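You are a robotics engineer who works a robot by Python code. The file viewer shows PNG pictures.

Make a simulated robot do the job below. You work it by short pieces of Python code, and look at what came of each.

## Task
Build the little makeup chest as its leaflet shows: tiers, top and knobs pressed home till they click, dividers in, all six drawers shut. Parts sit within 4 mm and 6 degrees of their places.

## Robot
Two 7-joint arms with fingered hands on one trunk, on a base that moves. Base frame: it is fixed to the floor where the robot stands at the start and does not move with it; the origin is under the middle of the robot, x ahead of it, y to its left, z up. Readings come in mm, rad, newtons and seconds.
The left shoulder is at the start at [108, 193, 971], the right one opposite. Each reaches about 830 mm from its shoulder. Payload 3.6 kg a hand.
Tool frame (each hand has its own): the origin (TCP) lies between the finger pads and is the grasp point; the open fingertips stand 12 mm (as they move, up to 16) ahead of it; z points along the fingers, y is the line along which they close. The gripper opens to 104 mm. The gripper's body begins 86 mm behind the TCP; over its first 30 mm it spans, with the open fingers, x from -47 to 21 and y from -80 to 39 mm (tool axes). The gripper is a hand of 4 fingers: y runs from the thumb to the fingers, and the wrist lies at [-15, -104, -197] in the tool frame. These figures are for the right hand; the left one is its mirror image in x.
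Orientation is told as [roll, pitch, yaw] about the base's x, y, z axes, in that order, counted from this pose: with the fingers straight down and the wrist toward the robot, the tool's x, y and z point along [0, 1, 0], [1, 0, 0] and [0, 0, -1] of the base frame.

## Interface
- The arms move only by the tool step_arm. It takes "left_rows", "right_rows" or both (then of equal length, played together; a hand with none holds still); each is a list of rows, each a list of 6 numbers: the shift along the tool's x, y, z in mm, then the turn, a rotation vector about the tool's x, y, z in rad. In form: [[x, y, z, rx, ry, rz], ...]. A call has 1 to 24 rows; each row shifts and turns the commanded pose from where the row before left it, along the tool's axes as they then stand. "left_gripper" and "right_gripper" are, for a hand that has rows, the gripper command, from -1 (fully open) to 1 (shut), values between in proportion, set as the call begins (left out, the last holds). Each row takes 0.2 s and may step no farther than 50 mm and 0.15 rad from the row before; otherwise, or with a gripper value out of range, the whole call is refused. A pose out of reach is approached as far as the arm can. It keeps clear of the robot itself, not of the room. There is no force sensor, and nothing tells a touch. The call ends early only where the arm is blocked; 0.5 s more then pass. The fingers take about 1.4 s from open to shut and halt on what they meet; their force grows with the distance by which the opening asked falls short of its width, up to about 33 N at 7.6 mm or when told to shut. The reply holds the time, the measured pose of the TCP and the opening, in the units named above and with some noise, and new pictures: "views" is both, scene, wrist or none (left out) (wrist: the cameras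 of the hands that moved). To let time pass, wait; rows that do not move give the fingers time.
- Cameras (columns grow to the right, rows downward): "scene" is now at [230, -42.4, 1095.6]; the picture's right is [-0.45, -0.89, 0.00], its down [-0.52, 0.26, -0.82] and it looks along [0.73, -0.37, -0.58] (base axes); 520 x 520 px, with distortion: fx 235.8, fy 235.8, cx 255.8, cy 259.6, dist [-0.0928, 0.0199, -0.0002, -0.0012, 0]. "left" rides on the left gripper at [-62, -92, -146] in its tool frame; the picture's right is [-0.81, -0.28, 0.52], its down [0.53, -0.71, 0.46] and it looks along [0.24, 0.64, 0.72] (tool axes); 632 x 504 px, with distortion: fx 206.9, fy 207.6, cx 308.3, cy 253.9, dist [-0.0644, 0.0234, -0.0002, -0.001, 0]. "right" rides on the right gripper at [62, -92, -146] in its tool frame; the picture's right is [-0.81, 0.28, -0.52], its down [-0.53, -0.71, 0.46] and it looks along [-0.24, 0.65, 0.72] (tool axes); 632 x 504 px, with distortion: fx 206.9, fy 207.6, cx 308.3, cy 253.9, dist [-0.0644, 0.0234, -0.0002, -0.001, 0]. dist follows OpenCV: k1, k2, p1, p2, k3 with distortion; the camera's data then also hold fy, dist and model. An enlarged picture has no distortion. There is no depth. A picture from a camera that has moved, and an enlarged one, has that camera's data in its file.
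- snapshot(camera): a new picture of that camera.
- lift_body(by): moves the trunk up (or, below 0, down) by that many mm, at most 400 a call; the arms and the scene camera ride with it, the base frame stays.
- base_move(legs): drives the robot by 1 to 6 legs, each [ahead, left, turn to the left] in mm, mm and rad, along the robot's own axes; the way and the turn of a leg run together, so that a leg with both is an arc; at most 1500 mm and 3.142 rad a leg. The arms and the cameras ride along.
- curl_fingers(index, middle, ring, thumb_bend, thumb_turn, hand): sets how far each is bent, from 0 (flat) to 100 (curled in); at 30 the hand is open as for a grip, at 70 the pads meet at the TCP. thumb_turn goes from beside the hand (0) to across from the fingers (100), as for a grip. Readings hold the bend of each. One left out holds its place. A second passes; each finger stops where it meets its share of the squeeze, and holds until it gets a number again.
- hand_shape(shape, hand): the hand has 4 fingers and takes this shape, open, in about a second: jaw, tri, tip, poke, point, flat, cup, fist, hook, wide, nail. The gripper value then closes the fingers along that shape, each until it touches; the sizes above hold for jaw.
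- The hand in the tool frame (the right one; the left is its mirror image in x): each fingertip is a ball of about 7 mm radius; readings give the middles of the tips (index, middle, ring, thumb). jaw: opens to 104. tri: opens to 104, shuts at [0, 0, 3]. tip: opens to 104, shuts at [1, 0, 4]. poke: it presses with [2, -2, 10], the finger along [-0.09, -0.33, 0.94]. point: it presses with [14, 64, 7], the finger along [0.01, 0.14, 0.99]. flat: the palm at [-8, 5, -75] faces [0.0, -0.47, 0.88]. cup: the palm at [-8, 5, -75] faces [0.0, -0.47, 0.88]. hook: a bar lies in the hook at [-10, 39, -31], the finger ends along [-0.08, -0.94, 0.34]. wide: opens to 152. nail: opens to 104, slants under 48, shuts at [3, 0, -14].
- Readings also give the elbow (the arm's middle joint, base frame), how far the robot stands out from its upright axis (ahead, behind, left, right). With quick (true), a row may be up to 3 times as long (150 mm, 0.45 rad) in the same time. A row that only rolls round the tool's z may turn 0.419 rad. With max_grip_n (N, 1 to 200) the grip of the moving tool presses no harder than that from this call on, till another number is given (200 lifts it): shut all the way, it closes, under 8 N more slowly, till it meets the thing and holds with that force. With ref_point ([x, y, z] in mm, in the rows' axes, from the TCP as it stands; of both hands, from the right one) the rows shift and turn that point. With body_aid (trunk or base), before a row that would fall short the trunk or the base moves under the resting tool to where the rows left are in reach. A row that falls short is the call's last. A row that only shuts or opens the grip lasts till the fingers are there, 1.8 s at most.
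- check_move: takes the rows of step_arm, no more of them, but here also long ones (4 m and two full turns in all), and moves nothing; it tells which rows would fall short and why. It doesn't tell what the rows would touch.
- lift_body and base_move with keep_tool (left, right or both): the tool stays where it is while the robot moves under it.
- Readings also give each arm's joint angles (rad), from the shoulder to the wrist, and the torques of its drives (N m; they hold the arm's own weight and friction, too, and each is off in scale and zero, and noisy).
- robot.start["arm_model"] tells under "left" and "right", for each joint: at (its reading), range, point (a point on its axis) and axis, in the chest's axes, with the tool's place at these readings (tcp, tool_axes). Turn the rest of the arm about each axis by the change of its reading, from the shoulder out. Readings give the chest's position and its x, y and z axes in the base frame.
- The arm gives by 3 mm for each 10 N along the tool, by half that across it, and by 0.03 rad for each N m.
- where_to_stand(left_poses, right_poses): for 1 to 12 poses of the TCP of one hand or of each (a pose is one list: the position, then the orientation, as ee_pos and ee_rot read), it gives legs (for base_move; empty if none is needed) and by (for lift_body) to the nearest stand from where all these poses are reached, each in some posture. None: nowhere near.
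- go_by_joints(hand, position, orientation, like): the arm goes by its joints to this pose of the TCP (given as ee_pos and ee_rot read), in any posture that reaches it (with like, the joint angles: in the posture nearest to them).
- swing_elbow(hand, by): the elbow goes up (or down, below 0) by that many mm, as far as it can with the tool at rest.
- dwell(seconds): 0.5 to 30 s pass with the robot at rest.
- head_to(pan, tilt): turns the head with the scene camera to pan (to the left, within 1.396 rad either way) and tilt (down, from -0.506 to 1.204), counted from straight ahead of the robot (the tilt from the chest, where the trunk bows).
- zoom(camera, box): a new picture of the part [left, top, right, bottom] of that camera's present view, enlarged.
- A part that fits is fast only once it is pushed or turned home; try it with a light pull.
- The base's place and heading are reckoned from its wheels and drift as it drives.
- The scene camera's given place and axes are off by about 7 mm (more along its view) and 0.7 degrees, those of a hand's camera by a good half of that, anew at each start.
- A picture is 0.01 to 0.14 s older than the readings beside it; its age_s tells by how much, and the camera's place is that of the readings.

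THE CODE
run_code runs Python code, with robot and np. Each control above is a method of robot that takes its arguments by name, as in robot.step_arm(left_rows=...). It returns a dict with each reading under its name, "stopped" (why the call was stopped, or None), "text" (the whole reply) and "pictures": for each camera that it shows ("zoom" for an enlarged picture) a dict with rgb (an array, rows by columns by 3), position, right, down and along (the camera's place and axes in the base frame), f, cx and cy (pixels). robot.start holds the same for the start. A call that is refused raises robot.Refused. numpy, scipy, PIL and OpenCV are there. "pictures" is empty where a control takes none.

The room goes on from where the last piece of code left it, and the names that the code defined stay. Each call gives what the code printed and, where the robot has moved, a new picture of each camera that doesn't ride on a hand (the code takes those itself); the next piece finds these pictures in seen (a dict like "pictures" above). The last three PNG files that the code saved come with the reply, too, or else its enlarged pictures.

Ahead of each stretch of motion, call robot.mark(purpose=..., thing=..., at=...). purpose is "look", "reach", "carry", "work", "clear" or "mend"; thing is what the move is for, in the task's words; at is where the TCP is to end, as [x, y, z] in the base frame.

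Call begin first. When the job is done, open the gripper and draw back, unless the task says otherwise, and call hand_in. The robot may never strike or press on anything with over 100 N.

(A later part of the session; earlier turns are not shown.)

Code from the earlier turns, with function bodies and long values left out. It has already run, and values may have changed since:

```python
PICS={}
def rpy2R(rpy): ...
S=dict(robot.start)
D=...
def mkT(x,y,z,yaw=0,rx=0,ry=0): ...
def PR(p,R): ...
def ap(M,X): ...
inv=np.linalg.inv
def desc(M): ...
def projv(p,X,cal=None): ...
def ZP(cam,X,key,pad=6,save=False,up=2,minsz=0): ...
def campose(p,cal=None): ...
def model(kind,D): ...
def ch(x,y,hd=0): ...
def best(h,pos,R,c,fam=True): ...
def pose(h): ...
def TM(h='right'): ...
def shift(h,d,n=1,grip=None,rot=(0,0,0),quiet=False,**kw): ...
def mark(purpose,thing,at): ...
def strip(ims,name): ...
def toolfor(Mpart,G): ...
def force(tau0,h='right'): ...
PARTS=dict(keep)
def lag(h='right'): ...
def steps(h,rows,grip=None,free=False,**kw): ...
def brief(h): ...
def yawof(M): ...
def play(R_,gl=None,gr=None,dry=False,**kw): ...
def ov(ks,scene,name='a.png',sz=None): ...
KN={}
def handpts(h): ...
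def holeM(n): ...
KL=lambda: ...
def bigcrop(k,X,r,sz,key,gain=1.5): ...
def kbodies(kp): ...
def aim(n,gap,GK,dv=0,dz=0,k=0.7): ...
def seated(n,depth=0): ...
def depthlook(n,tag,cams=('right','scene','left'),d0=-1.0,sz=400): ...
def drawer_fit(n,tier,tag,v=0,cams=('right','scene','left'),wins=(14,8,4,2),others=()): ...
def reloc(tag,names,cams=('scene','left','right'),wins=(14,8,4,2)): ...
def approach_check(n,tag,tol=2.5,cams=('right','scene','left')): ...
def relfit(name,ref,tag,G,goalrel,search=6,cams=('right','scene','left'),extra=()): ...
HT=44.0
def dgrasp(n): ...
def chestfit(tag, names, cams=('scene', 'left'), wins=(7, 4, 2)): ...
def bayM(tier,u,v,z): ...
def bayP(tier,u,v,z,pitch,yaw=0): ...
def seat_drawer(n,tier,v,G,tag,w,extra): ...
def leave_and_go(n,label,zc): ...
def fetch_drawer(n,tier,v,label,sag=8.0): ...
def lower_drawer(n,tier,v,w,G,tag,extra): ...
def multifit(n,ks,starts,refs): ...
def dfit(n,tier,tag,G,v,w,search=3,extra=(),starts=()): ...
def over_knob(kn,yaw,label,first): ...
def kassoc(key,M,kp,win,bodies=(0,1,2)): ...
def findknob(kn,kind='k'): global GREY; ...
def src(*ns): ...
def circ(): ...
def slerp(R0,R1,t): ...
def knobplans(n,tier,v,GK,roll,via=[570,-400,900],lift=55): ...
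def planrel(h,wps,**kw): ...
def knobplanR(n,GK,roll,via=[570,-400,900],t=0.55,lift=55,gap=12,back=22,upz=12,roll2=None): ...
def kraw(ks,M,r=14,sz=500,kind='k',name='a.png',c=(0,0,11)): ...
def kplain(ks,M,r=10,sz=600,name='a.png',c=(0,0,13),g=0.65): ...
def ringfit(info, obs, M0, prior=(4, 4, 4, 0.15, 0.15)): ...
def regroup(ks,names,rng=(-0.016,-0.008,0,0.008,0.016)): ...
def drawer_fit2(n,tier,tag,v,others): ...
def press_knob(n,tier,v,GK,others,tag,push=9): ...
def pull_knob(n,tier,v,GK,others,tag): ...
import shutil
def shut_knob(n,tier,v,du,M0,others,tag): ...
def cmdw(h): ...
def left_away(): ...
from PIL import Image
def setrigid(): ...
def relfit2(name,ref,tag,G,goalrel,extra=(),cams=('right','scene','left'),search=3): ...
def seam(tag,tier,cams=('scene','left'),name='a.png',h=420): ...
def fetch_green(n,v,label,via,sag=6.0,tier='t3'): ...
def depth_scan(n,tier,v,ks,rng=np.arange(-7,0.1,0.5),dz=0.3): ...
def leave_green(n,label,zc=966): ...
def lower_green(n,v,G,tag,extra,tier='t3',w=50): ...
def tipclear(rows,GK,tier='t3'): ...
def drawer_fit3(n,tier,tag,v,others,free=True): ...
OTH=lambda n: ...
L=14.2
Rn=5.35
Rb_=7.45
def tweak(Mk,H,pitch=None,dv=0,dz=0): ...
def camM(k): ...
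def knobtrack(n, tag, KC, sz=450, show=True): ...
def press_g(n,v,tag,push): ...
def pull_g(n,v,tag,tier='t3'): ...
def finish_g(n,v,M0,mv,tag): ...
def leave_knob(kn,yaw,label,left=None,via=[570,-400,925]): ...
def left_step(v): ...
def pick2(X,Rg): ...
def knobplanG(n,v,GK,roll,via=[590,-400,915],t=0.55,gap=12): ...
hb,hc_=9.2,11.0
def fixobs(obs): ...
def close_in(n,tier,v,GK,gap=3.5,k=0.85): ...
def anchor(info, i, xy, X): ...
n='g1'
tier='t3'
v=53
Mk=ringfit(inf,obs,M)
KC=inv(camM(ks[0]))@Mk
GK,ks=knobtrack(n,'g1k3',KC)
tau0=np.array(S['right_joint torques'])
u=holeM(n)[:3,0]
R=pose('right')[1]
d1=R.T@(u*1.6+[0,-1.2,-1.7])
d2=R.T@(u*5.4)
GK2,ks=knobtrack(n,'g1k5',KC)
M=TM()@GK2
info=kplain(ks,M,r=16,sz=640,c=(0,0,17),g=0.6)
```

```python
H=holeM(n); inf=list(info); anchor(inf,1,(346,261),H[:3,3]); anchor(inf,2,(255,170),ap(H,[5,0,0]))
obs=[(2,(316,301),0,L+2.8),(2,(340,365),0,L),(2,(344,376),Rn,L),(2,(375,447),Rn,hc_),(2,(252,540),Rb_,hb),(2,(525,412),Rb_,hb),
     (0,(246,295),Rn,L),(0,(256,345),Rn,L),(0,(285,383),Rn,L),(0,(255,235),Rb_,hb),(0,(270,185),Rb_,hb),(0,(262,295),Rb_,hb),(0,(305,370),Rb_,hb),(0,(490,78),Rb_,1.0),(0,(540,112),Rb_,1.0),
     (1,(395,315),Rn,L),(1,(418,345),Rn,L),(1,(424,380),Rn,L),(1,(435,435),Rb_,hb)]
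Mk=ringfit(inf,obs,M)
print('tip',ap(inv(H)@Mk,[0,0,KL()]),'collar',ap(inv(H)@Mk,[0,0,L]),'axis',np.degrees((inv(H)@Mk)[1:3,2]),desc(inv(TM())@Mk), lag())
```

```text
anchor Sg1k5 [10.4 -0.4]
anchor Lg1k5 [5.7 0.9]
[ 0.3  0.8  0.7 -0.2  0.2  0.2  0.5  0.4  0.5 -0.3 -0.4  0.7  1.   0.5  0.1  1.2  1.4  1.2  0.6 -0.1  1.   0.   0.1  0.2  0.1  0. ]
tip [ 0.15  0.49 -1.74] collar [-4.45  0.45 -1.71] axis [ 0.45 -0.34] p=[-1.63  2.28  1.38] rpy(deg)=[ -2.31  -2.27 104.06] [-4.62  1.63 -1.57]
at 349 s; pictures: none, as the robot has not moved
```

```python
GK=inv(TM())@Mk; KC=inv(camM(ks[0]))@Mk
shift('right',np.array([0,-0.3,1.8])-u*0.6,n=2)
ks=drawer_fit3(n,tier,'g1k6',v,OTH(n))
GK2,ks=knobtrack(n,'g1k7',KC); print(force(tau0),S['right_fingertips'])
```

```text
right t 349.7 p [552.32 -76.97 908.7 ] rpy [-90.07 -39.99  89.33] gap 3.1 lag [-2.63  1.56 -0.97] q [ 1.1  0.2 -1.3  1.9 -1.4 -0.9  0.7] elb [ 292. -440.  828.] 
Rg1k6 score [409, 304, 251, 144] corr [ 0.51 -0.52  0.03] [ 1.29  3.97 -2.42]
Lg1k6 score [537, 435, 315, 248] corr [ 0.1   0.38 -0.15] [-1.58  1.23  4.98]
g1 rel p=[-1.18  0.94  0.  ] rpy(deg)=[ 0.    0.   -0.15] med 0.35 inl 0.86 n 2751
by right cam: tip [ 0.07 -0.36 -0.55] [ 0.44 -0.31] | by readings [1.47 0.2  0.63]
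knob fit [('Lg1k7', 59, 18, 0.49)] dx [ 0.4  -0.22 -0.92] [0. 0.]
with left view: tip [-0.85  0.04 -0.35]
[ 2.63 -0.64  0.55] [[9.0, 8.6, 5.1], [-9.0, 7.5, 3.1], [-24.9, -3.1, -65.9], [-1.6, -10.9, 1.6]]
at 350 s; pictures: scene, a.png
```

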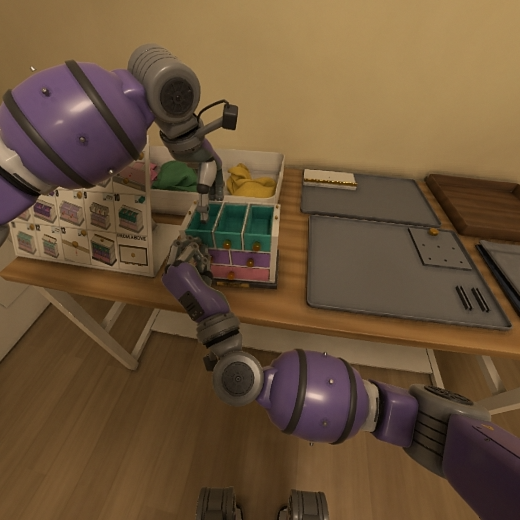

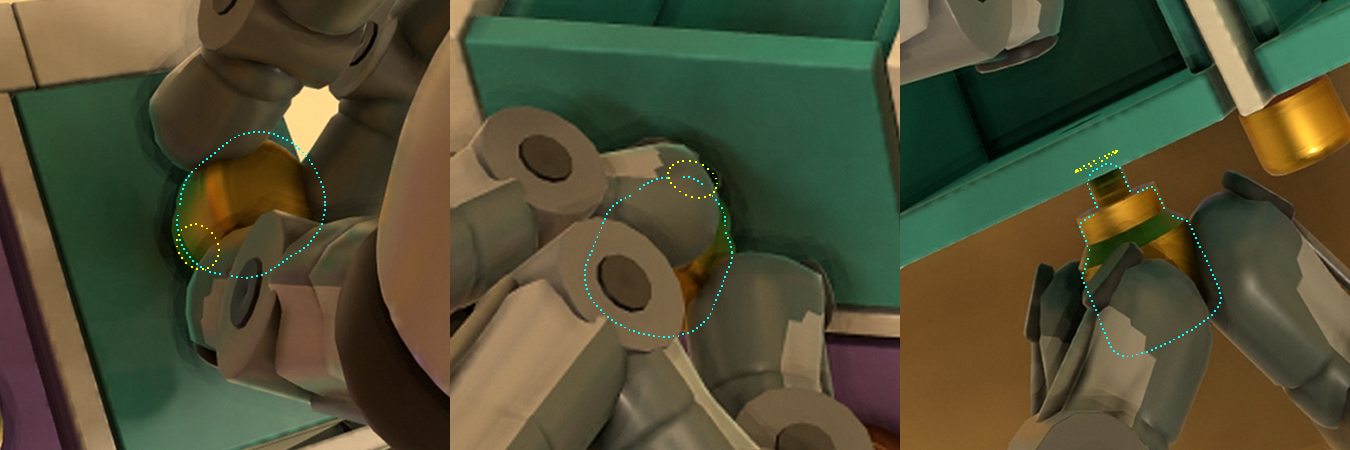

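```python
shift('right',np.array([0,-0.2,1.2]),n=2)
ks=drawer_fit3(n,tier,'g1k8',v,OTH(n))
GK2,ks=knobtrack(n,'g1k9',KC); print(force(tau0),S['right_fingertips']); shutil.copy('a.png','b.png')
M=TM()@GK2; info=kplain(ks,M,r=16,sz=640,c=(0,0,17),g=0.6)
```

```text
right t 350.2 p [552.   -78.16 909.6 ] rpy [-90.13 -39.94  89.33] gap 3.1 lag [-2.96  0.57 -1.27] q [ 1.1  0.2 -1.3  1.9 -1.3 -0.9  0.7] elb [ 294. -439.  826.] 
Rg1k8 score [415, 305, 236, 170] corr [-0.16 -0.27  0.82] [ 2.48  5.6  -3.93]
Lg1k8 score [521, 379, 317, 248] corr [ 0.34  0.89 -0.12] [-4.89  4.44  7.52]
g1 rel p=[-1.39  0.99  0.  ] rpy(deg)=[0.   0.   0.07] med 0.35 inl 0.85 n 2723
by right cam: tip [-0.15 -0.47  1.11] [ 0.34 -0.26] | by readings [ 1.44 -0.9   1.55]
knob fit [('Lg1k9', 60, 19, 0.3)] dx [ 0.41 -0.3  -0.82] [0. 0.]
with left view: tip [-0.97  0.01  1.27]
[ 2.89 -0.88  0.62] [[9.0, 8.6, 5.1], [-9.0, 7.5, 3.1], [-24.9, -3.1, -65.9], [-1.6, -10.9, 1.6]]
Rg1k9 cam dir in knob frame [-0.55 -0.16 -0.82] world [-0.83 -0.14 -0.53]
Sg1k9 cam dir in knob frame [ 0.33  0.63 -0.7 ] world [-0.71 -0.27  0.65]
Lg1k9 cam dir in knob frame [0.53 0.85 0.07] world [ 0.05 -0.38  0.92]
at 350 s; pictures: scene, b.png, a.png
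```

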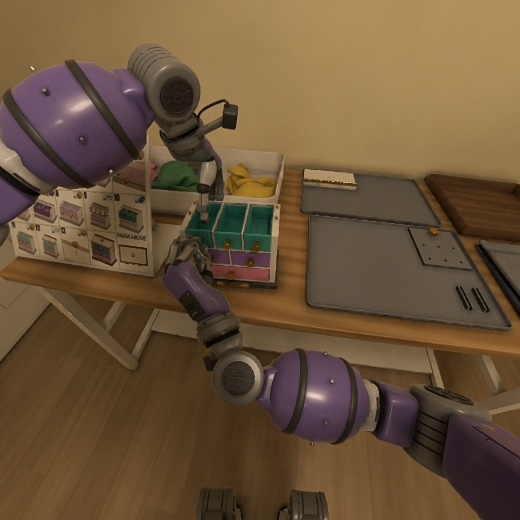

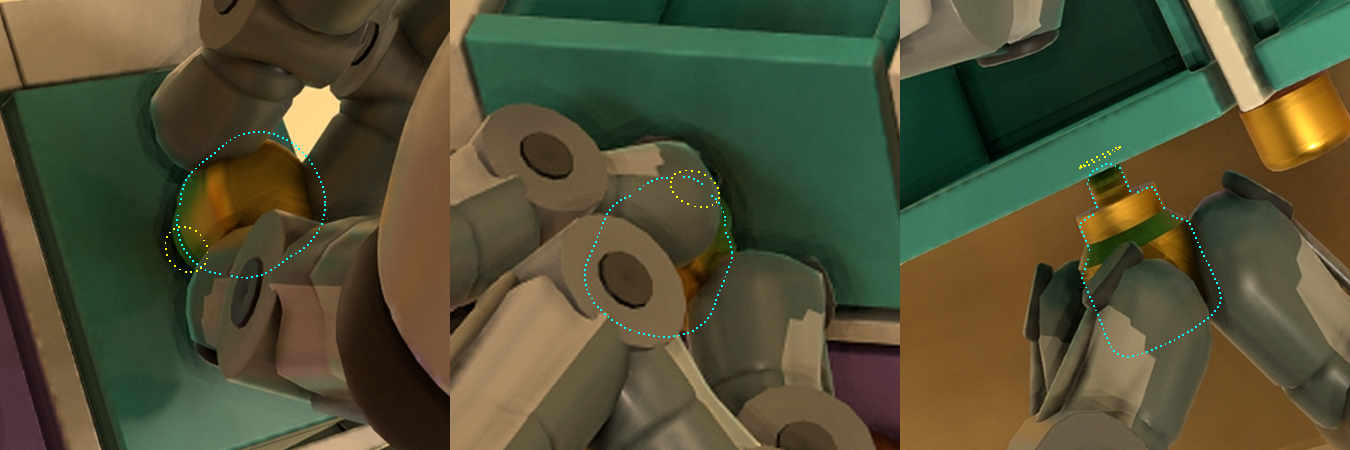

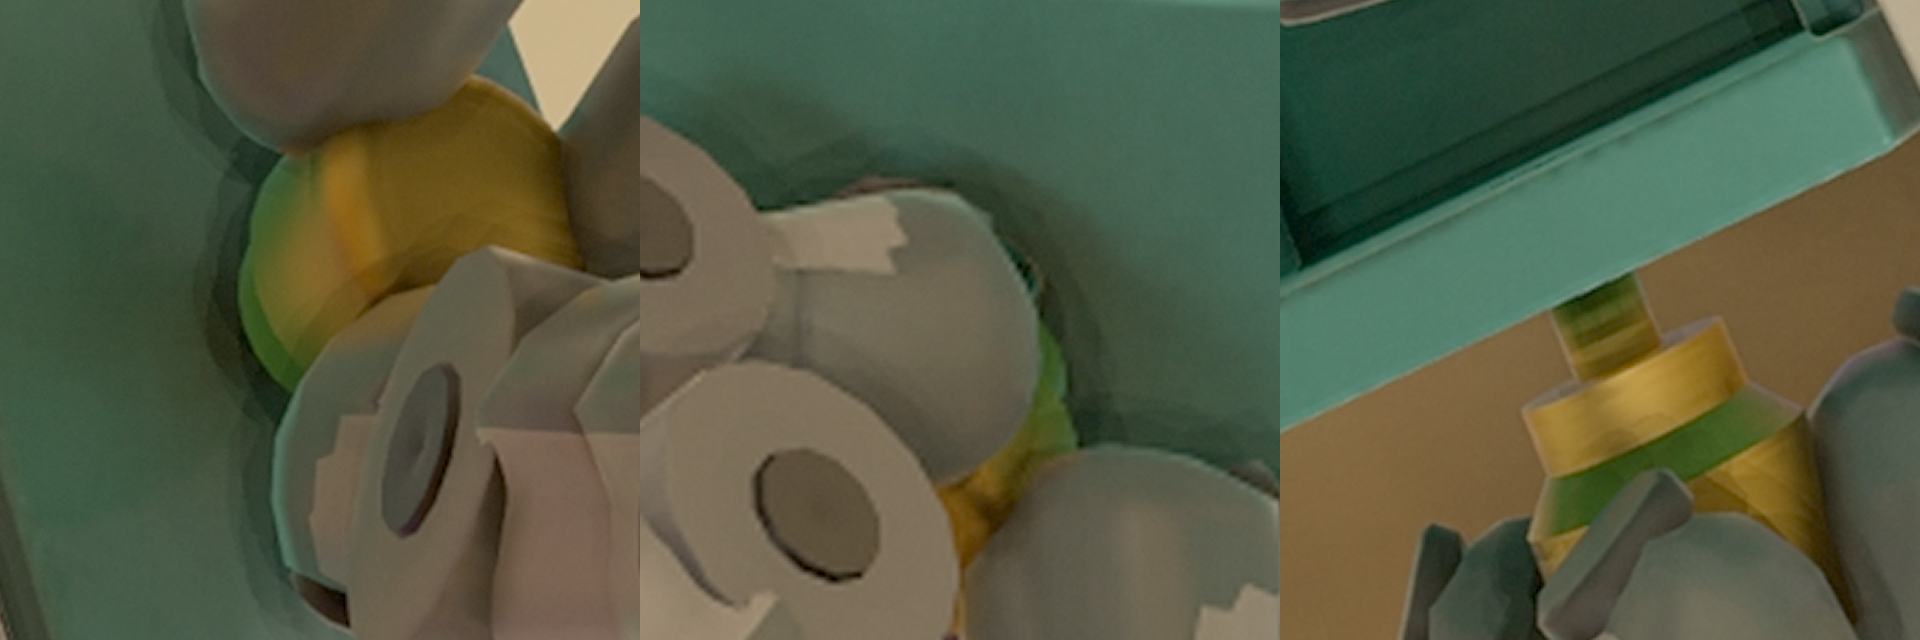

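```python
mark('mend','knob into green drawer',pose('right')[0]-u*2)
shift('right',-u*5.5,n=2)
ks=drawer_fit3(n,tier,'g1k10',v,OTH(n))
GK2,ks=knobtrack(n,'g1k11',KC); print(force(tau0),S['right_fingertips']); shutil.copy('a.png','b.png')
M=TM()@GK2; info=kplain(ks,M,r=16,sz=640,c=(0,0,17),g=0.6)
```

```text
right t 351.1 p [549.   -78.41 910.1 ] rpy [-90.13 -39.99  89.16] gap 3.1 lag [-0.48 -0.08 -0.79] q [ 1.1  0.2 -1.3  1.9 -1.4 -0.9  0.7] elb [ 292. -438.  828.] 
Rg1k10 score [419, 303, 254, 179] corr [ 0.19 -0.17  1.  ] [ 0.67  1.72 -3.19]
Lg1k10 score [500, 379, 319, 252] corr [0.21 0.38 0.21] [-4.14  4.77  7.6 ]
g1 rel p=[-1.72  0.73  0.  ] rpy(deg)=[ 0.   0.  -0.1] med 0.33 inl 0.87 n 2757
by right cam: tip [-2.61 -0.86  0.79] [ 0.36 -0.34] | by readings [-1.19 -1.31  2.04]
knob fit [('Lg1k11', 73, 30, 0.64)] dx [ 0.57 -0.34 -0.69] [0. 0.]
with left view: tip [-3.3  -0.25  1.06]
[-0.62 -0.19 -0.31] [[9.0, 8.6, 5.1], [-9.0, 7.5, 3.1], [-24.9, -3.1, -65.9], [-2.9, -8.4, 1.9]]
Rg1k11 cam dir in knob frame [-0.55 -0.16 -0.82] world [-0.83 -0.14 -0.53]
Sg1k11 cam dir in knob frame [ 0.34  0.64 -0.69] world [-0.71 -0.27  0.65]
Lg1k11 cam dir in knob frame [0.53 0.85 0.09] world [ 0.07 -0.38  0.92]
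at 351 s; pictures: scene, b.png, a.png
```

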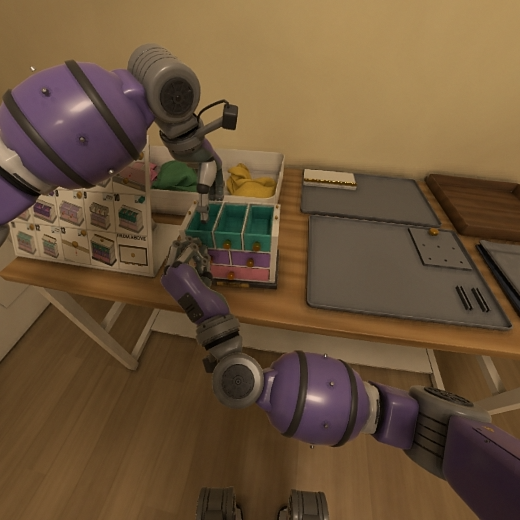

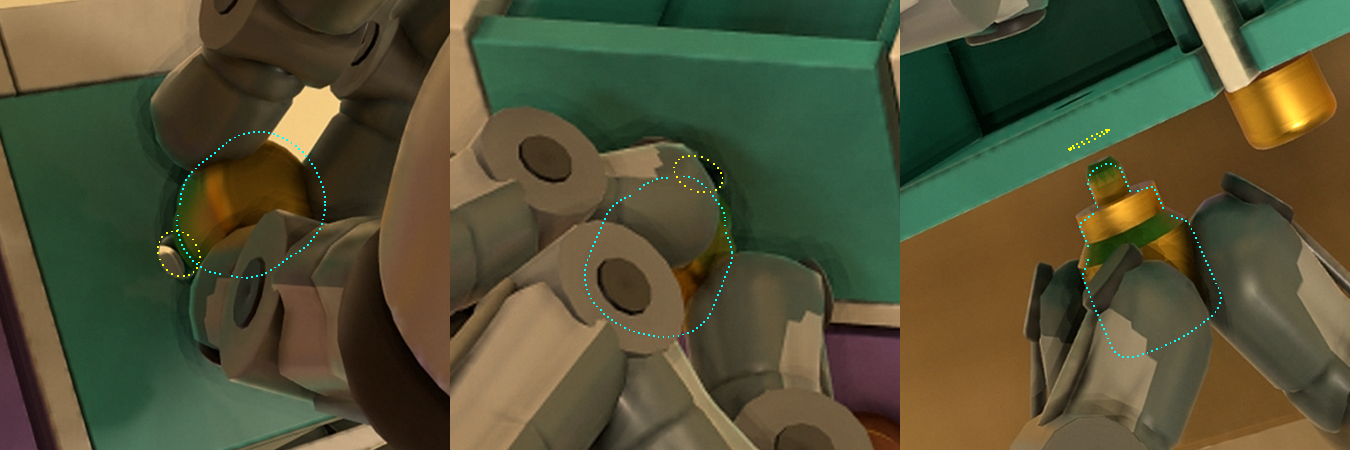

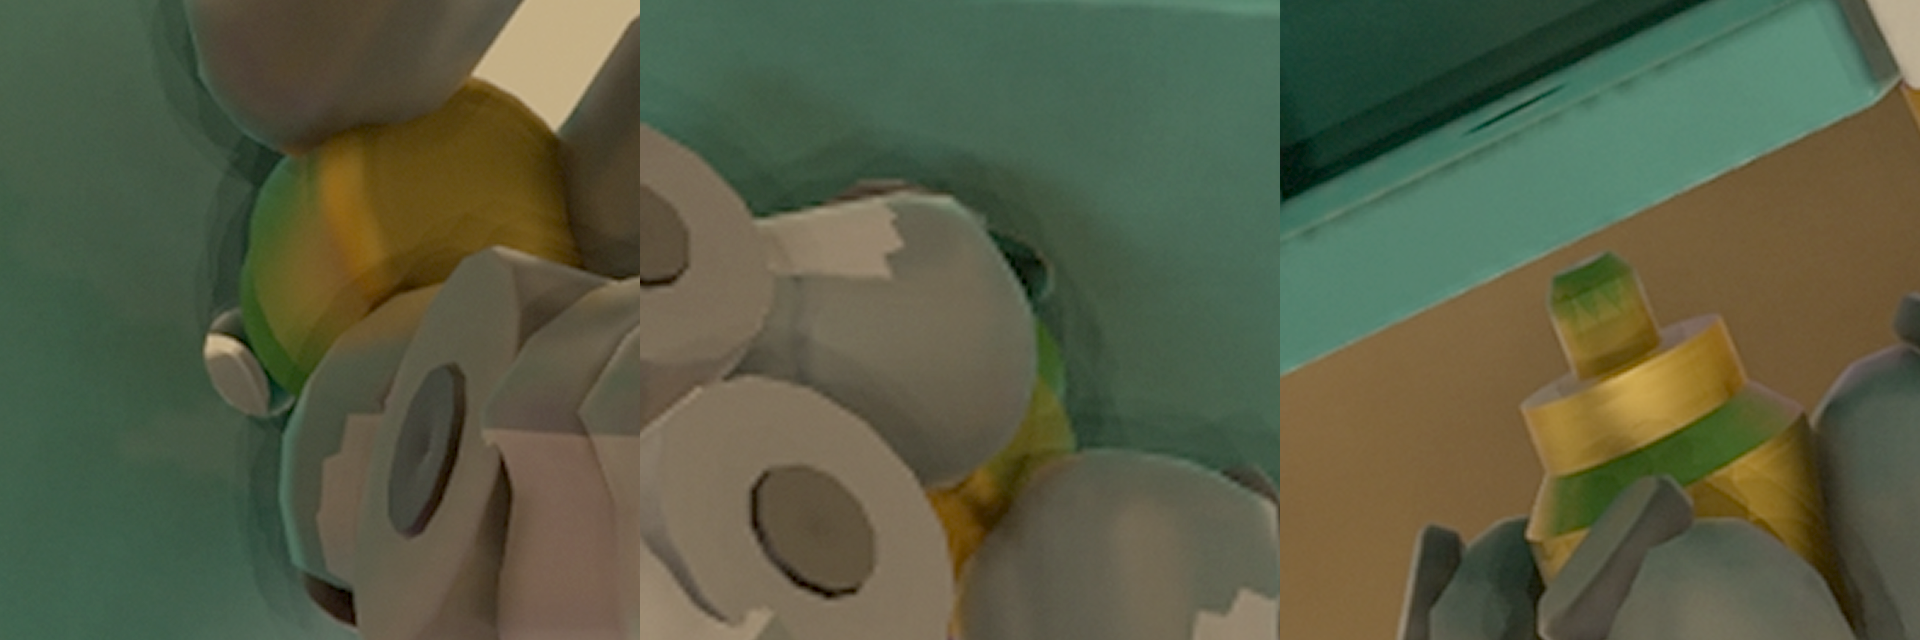

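```python
H=holeM(n); inf=list(info); anchor(inf,0,(258,363),H[:3,3]); anchor(inf,1,(356,266),H[:3,3]); anchor(inf,2,(235,108),ap(H,[5,0,0]))
obs=[(2,(305,262),0,L+4.6),(2,(340,362),0,L),(2,(344,376),Rn,L),(2,(375,447),Rn,hc_),(2,(252,538),Rb_,hb),(2,(525,412),Rb_,hb),
     (0,(240,295),Rn,L),(0,(250,345),Rn,L),(0,(280,385),Rn,L),(0,(249,235),Rb_,hb),(0,(263,185),Rb_,hb),(0,(256,295),Rb_,hb),(0,(300,372),Rb_,hb),(0,(495,83),Rb_,1.0),(0,(540,115),Rb_,1.0),
     (1,(400,322),Rn,L),(1,(420,350),Rn,L),(1,(425,385),Rn,L),(1,(435,440),Rb_,hb)]
Mk=ringfit(inf,obs,M)
print('tip',ap(inv(H)@Mk,[0,0,KL()]),'collar',ap(inv(H)@Mk,[0,0,L]),'axis',np.degrees((inv(H)@Mk)[1:3,2]),desc(inv(TM())@Mk), lag())
```

```text
anchor Rg1k11 [3.2 8.7]
anchor Sg1k11 [ 8.9 -1.8]
anchor Lg1k11 [3.5 0.9]
[-0.4  0.2  0.7  0.   0.1 -0.  -0.2 -0.2  0.2  0.   0.4  0.1 -0.2  0.3  0.2  0.4  0.4  0.5 -0.1 -0.4  0.2  0.  -0.1  0.2 -0.1 -0.2]
tip [-2.51 -0.31  0.61] collar [-7.1  -0.24  0.71] axis [-0.9  -1.21] p=[0.17 2.63 0.15] rpy(deg)=[ -2.69  -3.56 104.16] [-0.48 -0.08 -0.79]
at 351 s; pictures: none, as the robot has not moved
```

```python
GK=inv(TM())@Mk; KC=inv(camM(ks[0]))@Mk
mark('work','knob into green drawer',pose('right')[0]+u*7)
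tau0=np.array(S['right_joint torques'])
shift('right',u*6+[0,0,-0.2],n=3)
ks=drawer_fit3(n,tier,'g1k12',v,OTH(n))
GK2,ks=knobtrack(n,'g1k13',KC); print(force(tau0),S['right_fingertips'])
```

```text
right t 352.2 p [554.42 -77.1  910.2 ] rpy [-90.24 -39.99  89.16] gap 3.1 lag [-1.04  1.64 -0.47] q [ 1.1  0.2 -1.3  1.9 -1.3 -0.9  0.7] elb [ 294. -441.  829.] 
Rg1k12 score [403, 278, 254, 176] corr [ 0.21 -0.48  0.79] [-0.27  4.23 -3.1 ]
Lg1k12 score [521, 396, 315, 252] corr [0.51 0.78 0.08] [-3.66  3.59  7.04]
g1 rel p=[-1.23  0.72  0.  ] rpy(deg)=[ 0.    0.   -0.09] med 0.35 inl 0.86 n 2736
by right cam: tip [ 2.5  -0.02  1.  ] [-0.91 -1.19] | by readings [2.31 1.4  0.74]
knob fit [('Lg1k13', 35, 3, 0.65)] dx [-0.43  0.1  -0.52] [0. 0.]
with left view: tip [ 1.97 -0.36  0.72]
[1.09 0.27 0.22] [[9.0, 8.6, 5.1], [-9.7, 8.0, 4.9], [-24.9, -3.1, -65.9], [-2.8, -9.7, 2.5]]
at 352 s; pictures: scene, a.png
```

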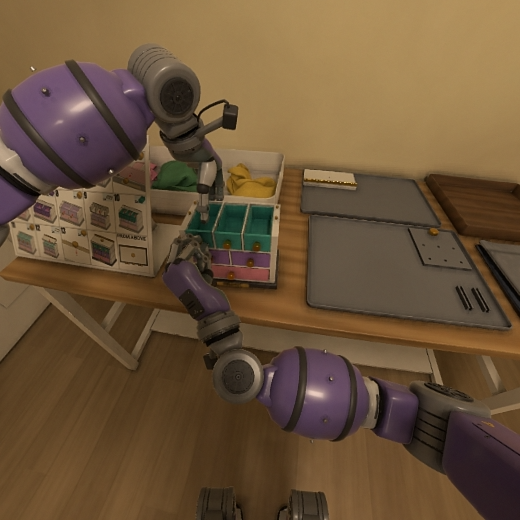

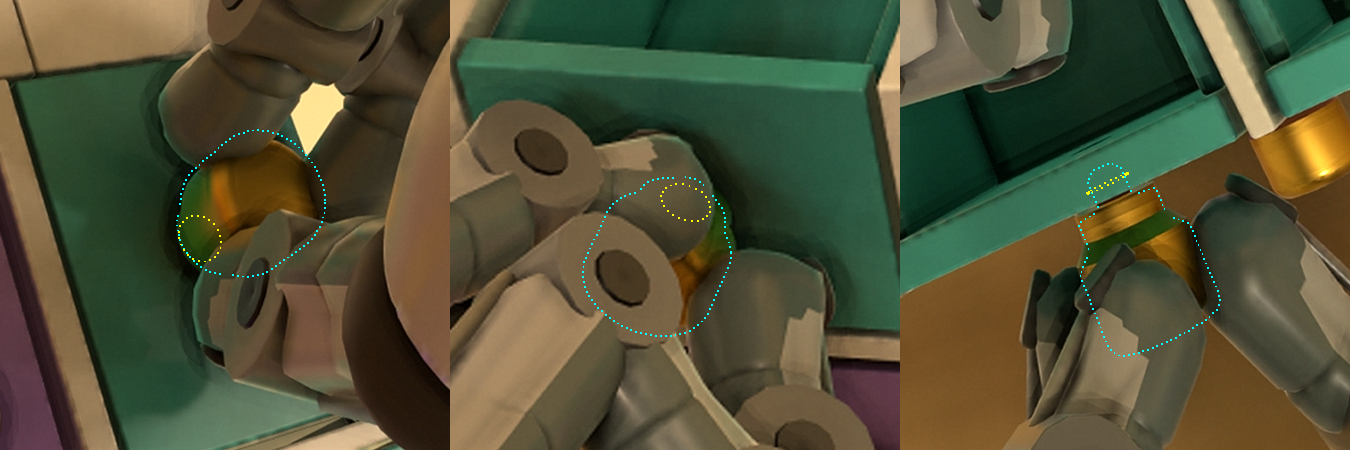

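```python
F=press_g(n,v,'g1k14',9.5); shutil.copy('a.png','b.png')
if F>9: du,M0,mv=pull_g(n,v,'g1k15')
```

```text
right t 353.5 p [558.61 -77.88 910.5 ] rpy [-90.01 -40.05  89.67] gap 4.0 lag [-6.33  1.55 -0.13] q [ 1.1  0.2 -1.3  1.9 -1.3 -0.9  0.7] elb [ 299. -440.  832.] 
force [13.11  0.53  2.08] [[9.4, 8.1, 4.4], [-9.1, 7.0, 3.3], [-24.9, -3.1, -65.9], [-2.8, -9.7, 2.5]] left lag [0.28 0.02 0.42]
Rg1k14a score [401, 279, 242, 194] corr [ 0.52 -0.14 -0.51] [-2.51  4.87 -5.08]
Lg1k14a score [535, 410, 362, 246] corr [0.87 0.69 0.34] [0.45 2.85 4.2 ]
g1 rel p=[-1.1   0.85  0.  ] rpy(deg)=[ 0.    0.   -0.15] med 0.36 inl 0.87 n 2729
by right cam: tip [5.66 0.62 0.42] [-0.61 -1.17] | by readings [6.4  0.98 0.98]
knob fit [('Lg1k14b', 11, 0, 0.66)] dx [ 0.09 -0.07  0.07] [0. 0.]
with left view: tip [5.74 0.73 0.46]
right t 354.6 p [553.51 -77.89 911.1 ] rpy [-89.95 -39.94  89.39] gap 3.1 lag [-0.04  0.58  0.46] q [ 1.1  0.2 -1.3  1.9 -1.3 -0.9  0.7] elb [ 292. -442.  828.] 
moved -5.085268152495616 [-0.28 -0.64  0.46]
Rg1k15a score [371, 280, 250, 172] corr [ 0.42 -0.39 -0.39] [ 1.78  0.71 -1.15]
Lg1k15a score [476, 397, 363, 241] corr [-0.03 -0.13 -0.1 ] [-0.69 -0.57  1.28]
drawer followed by -4.0 [119, 124, 124, 129, 124, 120, 148, 130, 115, 111, 125, 120, 134, 140, 131, 120, 124]
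by right cam: tip [ 4.56 -1.02  1.63] [-0.68 -1.19] | by readings [5.32 0.5  1.57]
knob fit [('Lg1k15b', 26, 0, 1.2)] dx [-0.15  0.22 -1.48] [0. 0.]
with left view: tip [ 3.07 -1.27  1.66]
at 355 s; pictures: scene, b.png, a.png
```

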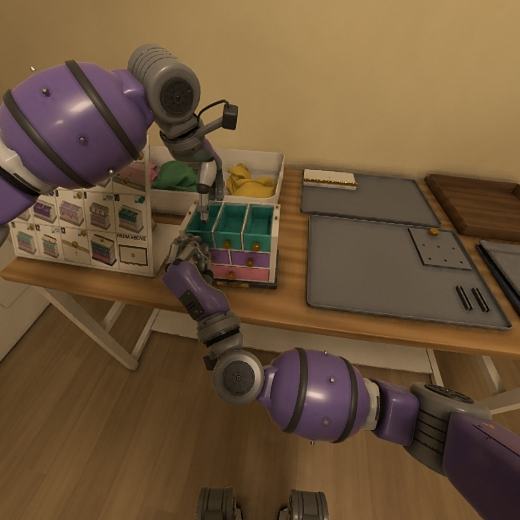

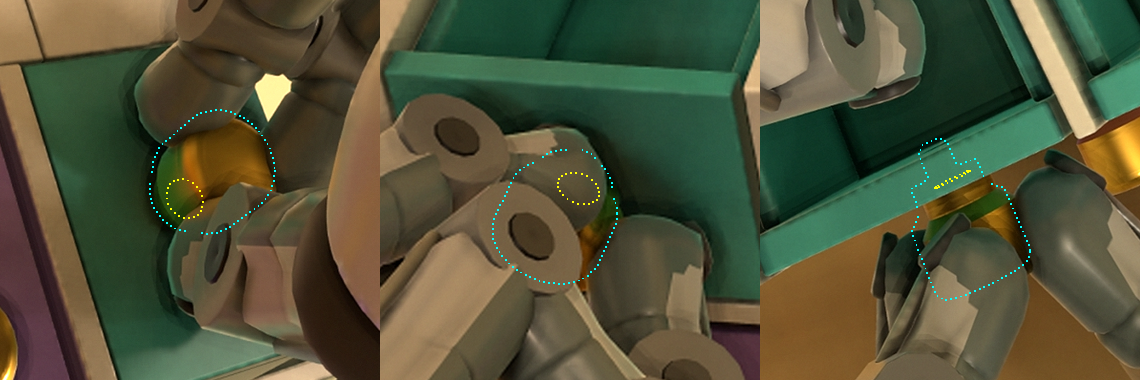

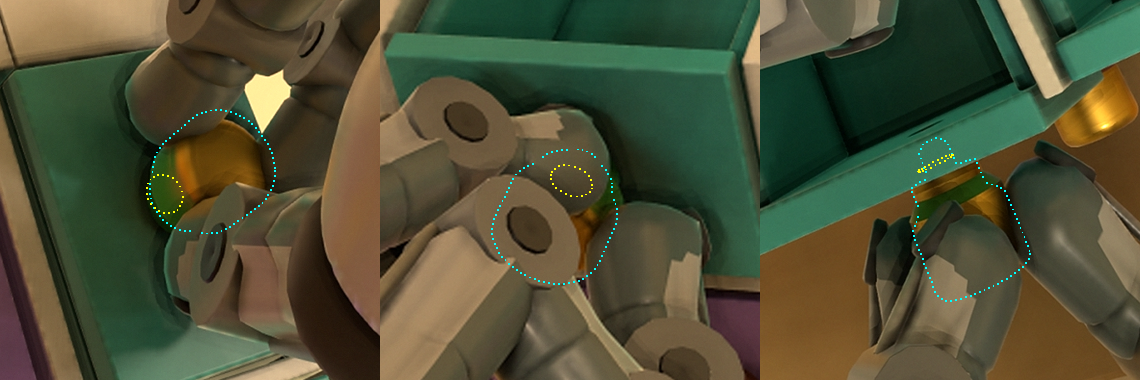

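```python
d=finish_g(n,v,M0,mv,'g1k16')
print(desc(PARTS['top'][1]), PARTS['top'][0]); print([k for k in PICS if 'A3' in k])
print(model(PARTS['top'][0],D) if True else '')
ov([k for k in PICS if k.endswith('A3_2')],[PARTS['top']],sz=600)
```

```text
right t 355.6 p [555.82 -77.13 911.2 ] rpy [-89.95 -39.94  89.39] gap 3.2 lag [-3.99  1.84  0.56] q [ 1.1  0.2 -1.3  1.9 -1.3 -0.9  0.7] elb [ 296. -437.  828.] 
[4.27 0.76 1.18]
Rg1k16 score [385, 273, 248, 187] corr [ 0.65 -0.19 -0.5 ] [0.92 3.23 0.12]
Lg1k16 score [522, 454, 400, 264] corr [ 0.03  0.11 -0.38] [-0.84 -0.78  1.06]
g1 rel p=[-1.48  0.54  0.  ] rpy(deg)=[ 0.    0.   -0.27] med 0.31 inl 0.85 n 2725
p=[1042.57 -423.35  785.57] rpy(deg)=[  0.     0.   172.36] top
['SA3_0', 'SA3_1', 'SA3_2', 'RA3_0', 'RA3_1', 'RA3_2']
(array([[[-49.9 , -89.81,  13.53],
        [ 49.9 , -89.81,  13.53]],

       [[ 49.9 , -89.81,  13.53],
        [ 49.9 ,  89.81,  13.53]],

       [[ 49.9 ,  89.81,  13.53],
        [-49.9 ,  89.81,  13.53]],

       [[-49.9 ,  89.81,  13.53],
        [-49.9 , -89.81,  13.53]],

       [[-49.9 , -89.81,   0.  ],
        [ 49.9 , -89.81,   0.  ]],

       [[ 49.9 , -89.81,   0.  ],
        [ 49.9 ,  89.81,   0.  ]],

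       [[ 49.9 ,  89.81,   0.  ],
        [-49.9 ,  89.81,   0.  ]],

       [[-49.9 ,  89.81,   0.  ],
        [-49.9 , -89.81,   0.  ]],

       [[-49.9 , -89.81,   0.  ],
        [-49.9 , -89.81,  13.53]],

       [[-49.9 ,  89.81,   0.  ],
        [-49.9 ,  89.81,  13.53]],

       [[ 49.9 , -89.81,   0.  ],
        [ 49.9 , -89.81,  13.53]],

       [[ 49.9 ,  89.81,   0.  ],
        [ 49.9 ,  89.81,  13.53]],

       [[ 45.75, -89.81,  24.9 ],
        [ 49.9 , -89.81,  24.9 ]],

       [[ 49.9 , -89.81,  24.9 ],
        [ 49.9 ,  89.81,  24.9 ]],

       [[ 49.9 ,  89.81,  24.9 ],
        [ 45.75,  89.81,  24.9 ]],

       [[ 45.75,  89.81,  24.9 ],
        [ 45.75, -89.81,  24.9 ]],

       [[ 45.75, -89.81,  13.53],
        [ 49.9 , -89.81,  13.53]],

       [[ 49.9 , -89.81,  13.53],
        [ 49.9 ,  89.81,  13.53]],

       [[ 49.9 ,  89.81,  13.53],
        [ 45.75,  89.81,  13.53]],

       [[ 45.75,  89.81,  13.53],
        [ 45.75, -89.81,  13.53]],

       [[ 45.75, -89.81,  13.53],
        [ 45.75, -89.81,  24.9 ]],

       [[ 45.75,  89.81,  13.53],
        [ 45.75,  89.81,  24.9 ]],

       [[ 49.9 , -89.81,  13.53],
        [ 49.9 , -89.81,  24.9 ]],

       [[ 49.9 ,  89.81,  13.53],
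        [ 49.9 ,  89.81,  24.9 ]]]), [((np.float64(-49.90301083920028), np.float64(-89.8087219777711), 0), (np.float64(49.90301083920028), np.float64(89.8087219777711), np.float64(13.530904173700447))), ((np.float64(45.74881518703322), np.float64(-89.8087219777711), np.float64(13.530904173700447)), (np.float64(49.90301083920028), np.float64(89.8087219777711), np.float64(24.900730363407853)))])
at 356 s; pictures: scene, a.png
```

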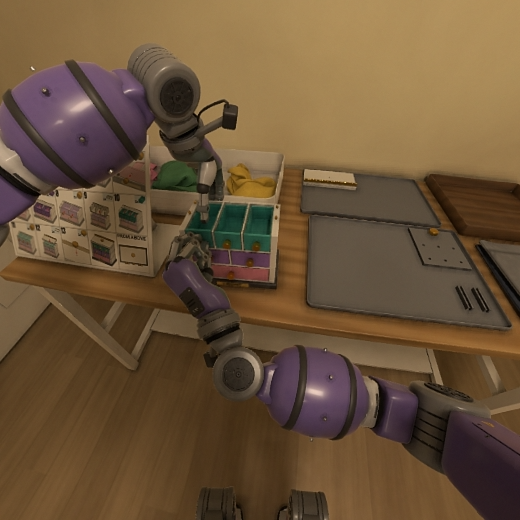

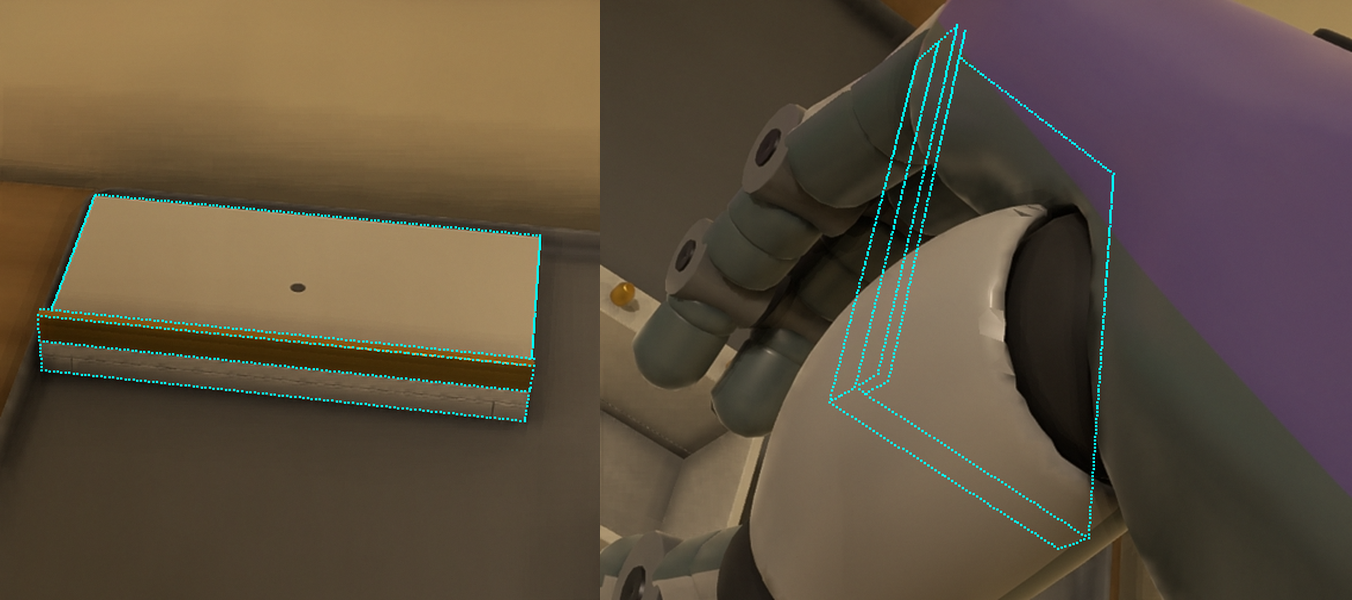

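```python
MT=PARTS['top'][1]
k1=ZP('scene',[ap(MT,[x,y,z]) for x in(-80,-20) for y in(-130,-70) for z in(0,20)],'Stop1')
k2=ZP('scene',[ap(MT,[x,y,z]) for x in(-80,-20) for y in(70,150) for z in(0,20)],'Stop2')
def gam(k,h=500,g=0.55):
    im=Image.fromarray(np.clip((PICS[k]['rgb']/255.)**g*255*1.1,0,255).astype('uint8')); return im.resize((int(im.width*h/im.height),h),Image.BICUBIC)
strip([gam('Stop1'),gam('Stop2'),gam('SA3_2')],'a.png')
cand=[k for k in PICS if PICS[k]['cam']!='scene' and (lambda q,P_:(0<q[0]<P_['rgb'].shape[1]) and (0<q[1]<P_['rgb'].shape[0]) and (ap(MT,[-55,0,10])-campose(P_)[0])@campose(P_)[1][:,2]>50)(projv(PICS[k],ap(MT,[-55,-60,10]))[0],PICS[k])]
print([(k,campose(PICS[k])[0].round().tolist(),int(PICS[k]['f'])) for k in cand])
```

```text
[('L_tiers', [390.0, -113.0, 1161.0], 581), ('R_tiers', [240.0, -416.0, 1153.0], 912), ('L0', [390.0, -113.0, 1161.0], 206), ('R0', [240.0, -416.0, 1153.0], 206), ('L3_tiers', [391.0, -113.0, 1281.0], 580), ('R3_tiers', [240.0, -417.0, 1272.0], 974), ('Lp', [273.0, 253.0, 1143.0], 198), ('L4_tiers', [273.0, 253.0, 1143.0], 699), ('L4', [274.0, 253.0, 1143.0], 206), ('L5_tiers', [586.0, -172.0, 1143.0], 536), ('L5_tray', [586.0, -172.0, 1143.0], 308), ('R5_tiers', [556.0, -842.0, 1273.0], 531), ('R5_tray', [556.0, -842.0, 1273.0], 285), ('R6_tiers', [817.0, -556.0, 1100.0], 359), ('R6_tray', [817.0, -556.0, 1100.0], 198), ('R6', [817.0, -556.0, 1100.0], 198), ('R7_tiers', [964.0, -571.0, 1010.0], 198), ('L8_tiers', [587.0, -172.0, 1143.0], 531), ('R8_tiers', [964.0, -571.0, 1010.0], 198), ('L8w', [587.0, -172.0, 1143.0], 587), ('R8w', [964.0, -571.0, 1010.0], 221), ('R24', [563.0, -91.0, 1046.0], 520), ('L24', [319.0, 50.0, 1143.0], 924), ('R27', [475.0, -37.0, 971.0], 307), ('R28', [482.0, -36.0, 978.0], 315),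 ('R30', [541.0, -49.0, 975.0], 279), ('R31', [541.0, -49.0, 975.0], 298), ('R32', [527.0, -45.0, 975.0], 294), ('R33', [519.0, -55.0, 978.0], 299), ('R34', [544.0, -56.0, 977.0], 306), ('R35', [578.0, -57.0, 976.0], 329), ('R36', [411.0, -46.0, 885.0], 674), ('R37', [412.0, -46.0, 884.0], 663), ('L77_0', [574.0, -139.0, 1143.0], 520), ('R77_0', [822.0, -504.0, 1054.0], 328), ('R78', [831.0, -499.0, 995.0], 419), ('R79', [820.0, -493.0, 1063.0], 375), ('L79', [576.0, -141.0, 1143.0], 829), ('R80_0', [574.0, -314.0, 1063.0], 198), ('L81', [331.0, 40.0, 1142.0], 802), ('R92', [469.0, -18.0, 1041.0], 649), ('R93', [467.0, -17.0, 1012.0], 599), ('L97', [329.0, 42.0, 1143.0], 938), ('L98a', [329.0, 42.0, 1143.0], 957), ('L98b', [328.0, 42.0, 1143.0], 985), ('L99', [328.0, 42.0, 1143.0], 985), ('L100', [328.0, 42.0, 1143.0], 985), ('L101', [328.0, 43.0, 1143.0], 985), ('R102', [468.0, -91.0, 1015.0], 606), ('L102', [328.0, 42.0, 1143.0], 985), ('Rp1k0', [387.0, -109.0, 757.0], 420), ('Rp1k2', [402.0, -108.0, 744.0], 411), ('Rp1k4', [415.0, -110.0, 737.0], 400), ('Rp1k6', [417.0, -110.0, 736.0], 395), ('Rp1k8a', [420.0, -110.0, 736.0], 391), ('Rp1k9a', [414.0, -111.0, 737.0], 402), ('Rp1k10', [418.0, -111.0, 737.0], 396), ('Rp1k11', [419.0, -111.0, 736.0], 399), ('RA3_2', [806.0, -693.0, 1053.0], 954), ('Rt3b', [806.0, -702.0, 1004.0], 433), ('Rt3c', [798.0, -697.0, 1059.0], 382), ('Rt3d', [798.0, -697.0, 1059.0], 632), ('Lt3f', [321.0, 38.0, 1143.0], 652), ('Lt3g', [320.0, 39.0, 1145.0], 674), ('Rg1cb', [474.0, -11.0, 1105.0], 725), ('Rg1cc', [474.0, -7.0, 1064.0], 656), ('Lg1y', [320.0, 38.0, 1142.0], 861), ('Rg2b', [465.0, -63.0, 1121.0], 762), ('Lg2b', [321.0, 37.0, 1143.0], 997), ('Rg2ca', [470.0, -61.0, 1113.0], 751), ('Lg2ca', [321.0, 38.0, 1143.0], 997), ('Rg2cb', [462.0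, -67.0, 1100.0], 719), ('Lg2cb', [321.0, 38.0, 1143.0], 1029), ('Rg2cc', [465.0, -66.0, 1058.0], 570), ('Lg2cc', [319.0, 39.0, 1142.0], 861), ('Lg2y', [320.0, 38.0, 1143.0], 679), ('Lg3b', [321.0, 38.0, 1142.0], 911), ('Lg3ca', [320.0, 38.0, 1142.0], 928), ('Lg3cb', [320.0, 38.0, 1143.0], 1004), ('Rg3cc', [462.0, -107.0, 1058.0], 538), ('Lg3cc', [320.0, 38.0, 1143.0], 854), ('Lg3y', [320.0, 38.0, 1142.0], 679), ('Rg1k0', [387.0, -98.0, 804.0], 408)]
at 356 s; pictures: a.png
```

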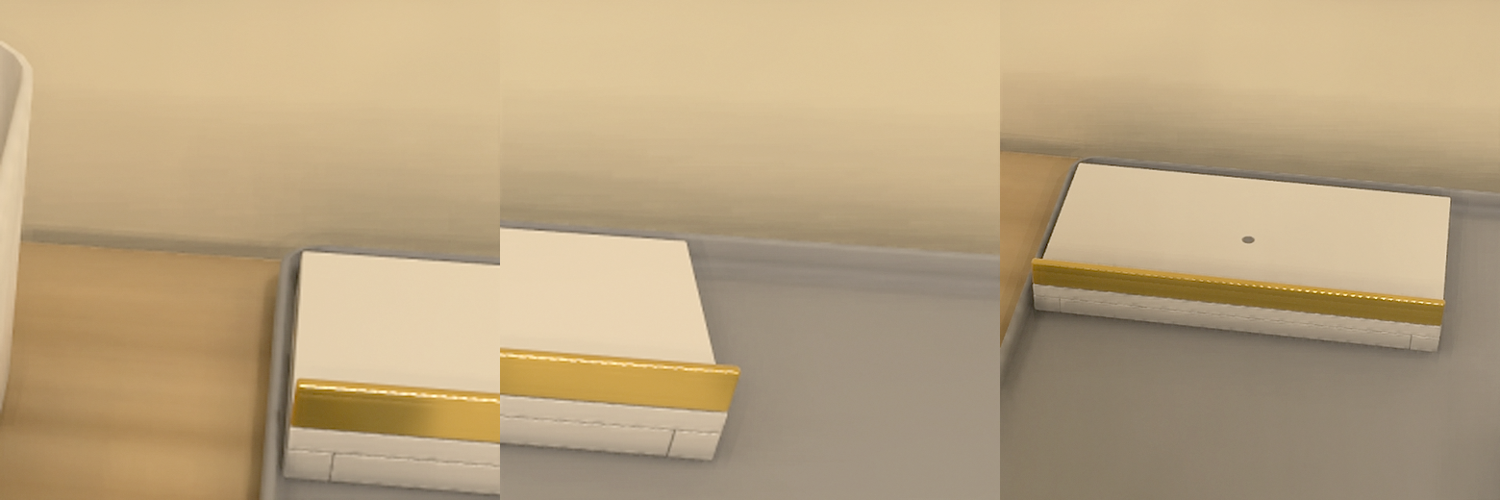

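```python
def crop(k,pts,h=560,g=0.6,marks=()):
    from PIL import ImageDraw
    P_=PICS[k]; q=projv(P_,np.array(pts)); lo=q.min(0); hi=q.max(0); c=(lo+hi)/2; s=(hi-lo).max()/2
    im=Image.fromarray(np.clip((P_['rgb']/255.)**g*255*1.1,0,255).astype('uint8')).transform((h,h),Image.EXTENT,(c[0]-s+.5,c[1]-s+.5,c[0]+s+.5,c[1]+s+.5),Image.BICUBIC); dr=ImageDraw.Draw(im)
    for X_,col in marks:
        for x,y in (projv(P_,np.array(X_))-c+s)*h/(2*s): dr.ellipse([x-1.5,y-1.5,x+1.5,y+1.5],fill=col)
    return im
box=[ap(MT,[x,y,z]) for x in(-85,-25) for y in(60,150) for z in(0,14)]
ys=np.arange(95,150,8)
mk=[([ap(MT,[-50-d,y,z]) for y in ys],col) for d,z,col in ((0,0,'red'),(10,0,'yellow'),(20,0,'lime'),(20,8,'cyan'))]
strip([crop(k,box,marks=mk) for k in ('R7_tiers','R6_tiers','SA3_2')],'a.png')
```

```text
at 356 s; pictures: a.png
```

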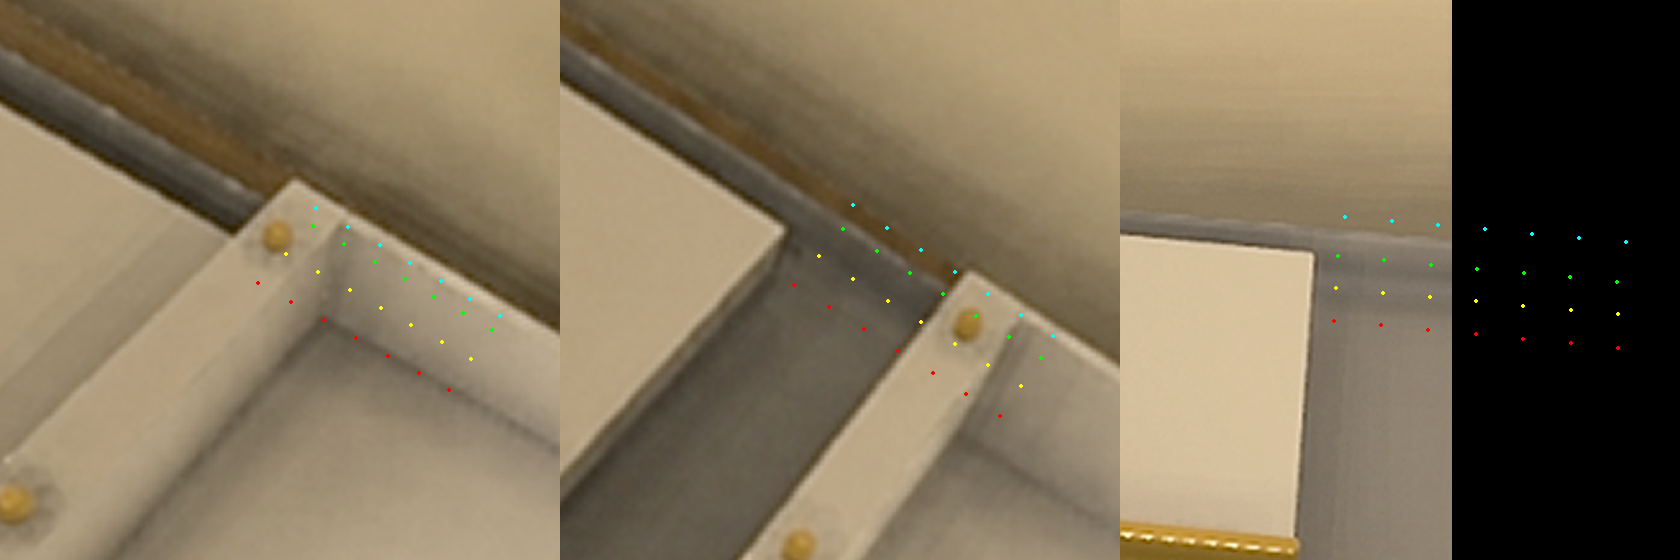

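```python
PIT=np.radians(-12)
def topgrasp():
    MT=PARTS['top'][1]; return ap(MT,[48.0,0,24.2]),rpy2R([0,PIT,yawof(MT)-np.pi])
gT,RT=topgrasp(); GT=inv(PR(gT,RT))@PARTS['top'][1]
goalT=PARTS['t3'][1]@mkT(0,0,HT); pT,RP=toolfor(goalT,GT); print(gT,pT)
def fmt(b): return '   none' if b[1] is None else '%.2f'%b[0]
for st in ((290,-330,0),(300,-290,0),(300,-330,0.15),(300,-380,0.15),(280,-300,0.15),(300,-330,0.3),(300,-400,0.3)):
    c=ch(*st); out=[]
    for t in (0,0.25,0.5,0.75,1):
        P_=gT*(1-t)+pT*t+[0,0,0 if t in(0,1) else 100*(1-t)+30]; out.append(best('right',P_,rpy2R([0,PIT,np.radians(-7.6+183.4*t)]),c))
    kb=best('right',KN['kT'],rpy2R([0,0,0.6]),c); ki=best('right',ap(goalT,[0,0,30]),rpy2R([0,0,1.3]),c)
    print(st,[fmt(b) for b in out],'knob',fmt(kb),fmt(ki),'q end',None if out[-1][1] is None else out[-1][1].round(1),None if out[-1][1] is None else out[-1][2].round())
c=ch(295,-330,0)
for P_,yw in (([460,70,960],-0.3),([440,80,1000],-0.3),([470,90,940],-0.5),([480,60,1000],-0.3),([450,120,950],0)):
    b=best('left',P_,rpy2R([0,0,yw]),c); print(P_,yw,fmt(b),None if b[1] is None else (b[1].round(1),b[2].round()))
```

```text
[ 995.   -416.97  809.77] [ 664.05 -138.69  956.15]
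(290, -330, 0) ['0.84', '0.83', '0.89', '0.55', '0.01'] knob 0.50 0.49 q end [ 2.3 -0.4 -1.6  0.7  2.5 -1.9 -1.8] [ 650. -376. 1116.]
(300, -290, 0) ['0.93', '0.76', '0.87', '0.57', '0.21'] knob 0.58 0.35 q end [ 2.3 -0.2 -1.6  1.   2.6 -1.8 -1.8] [ 682. -395. 1126.]
(300, -330, 0.15) ['0.85', '0.64', '0.76', '0.60', '0.29'] knob 0.42 0.36 q end [ 2.3 -0.1 -1.6  1.1  2.5 -1.7 -1.7] [ 706. -405. 1120.]
(300, -380, 0.15) ['0.82', '0.69', '0.82', '0.64', '0.08'] knob 0.30 0.48 q end [ 2.2 -0.3 -1.6  0.7  2.5 -1.8 -1.7] [ 676. -392. 1112.]
(280, -300, 0.15) ['0.92', '0.72', '0.83', '0.56', '0.27'] knob 0.56 0.32 q end [ 2.3 -0.  -1.7  1.1  2.6 -1.7 -1.7] [ 692. -400. 1129.]
(300, -330, 0.3) ['0.79', '0.52', '0.63', '0.65', '0.35'] knob 0.40 0.25 q end [ 2.2  0.2 -1.5  1.3  2.5 -1.7 -1.6] [ 741. -415. 1109.]
(300, -400, 0.3) ['0.76', '0.58', '0.71', '0.67', '0.28'] knob 0.22 0.48 q end [ 2.2 -0.1 -1.6  0.9  2.5 -1.7 -1.7] [ 709. -406. 1118.]
[460, 70, 960] -0.3 0.01 (array([ 2.9,  2.6, -1.3,  2.4,  1.9, -1.9, -0.3]), array([194.,  59., 930.]))
[440, 80, 1000] -0.3 0.07 (array([ 2.8,  2.5, -1.1,  2.3,  2.1, -1.9, -0.3]), array([194.,  77., 955.]))
[470, 90, 940] -0.5 0.04 (array([ 2.8,  2.5, -1.4,  2.3,  1.9, -1.8, -0.6]), array([192.,  66., 940.]))
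[480, 60, 1000] -0.3 0.09 (array([ 2.9,  2.4, -1.2,  2.4,  2. , -1.9, -0.1]), array([218.,  99., 960.]))
[450, 120, 950] 0    none None
at 356 s; pictures: none, as the robot has not moved
```

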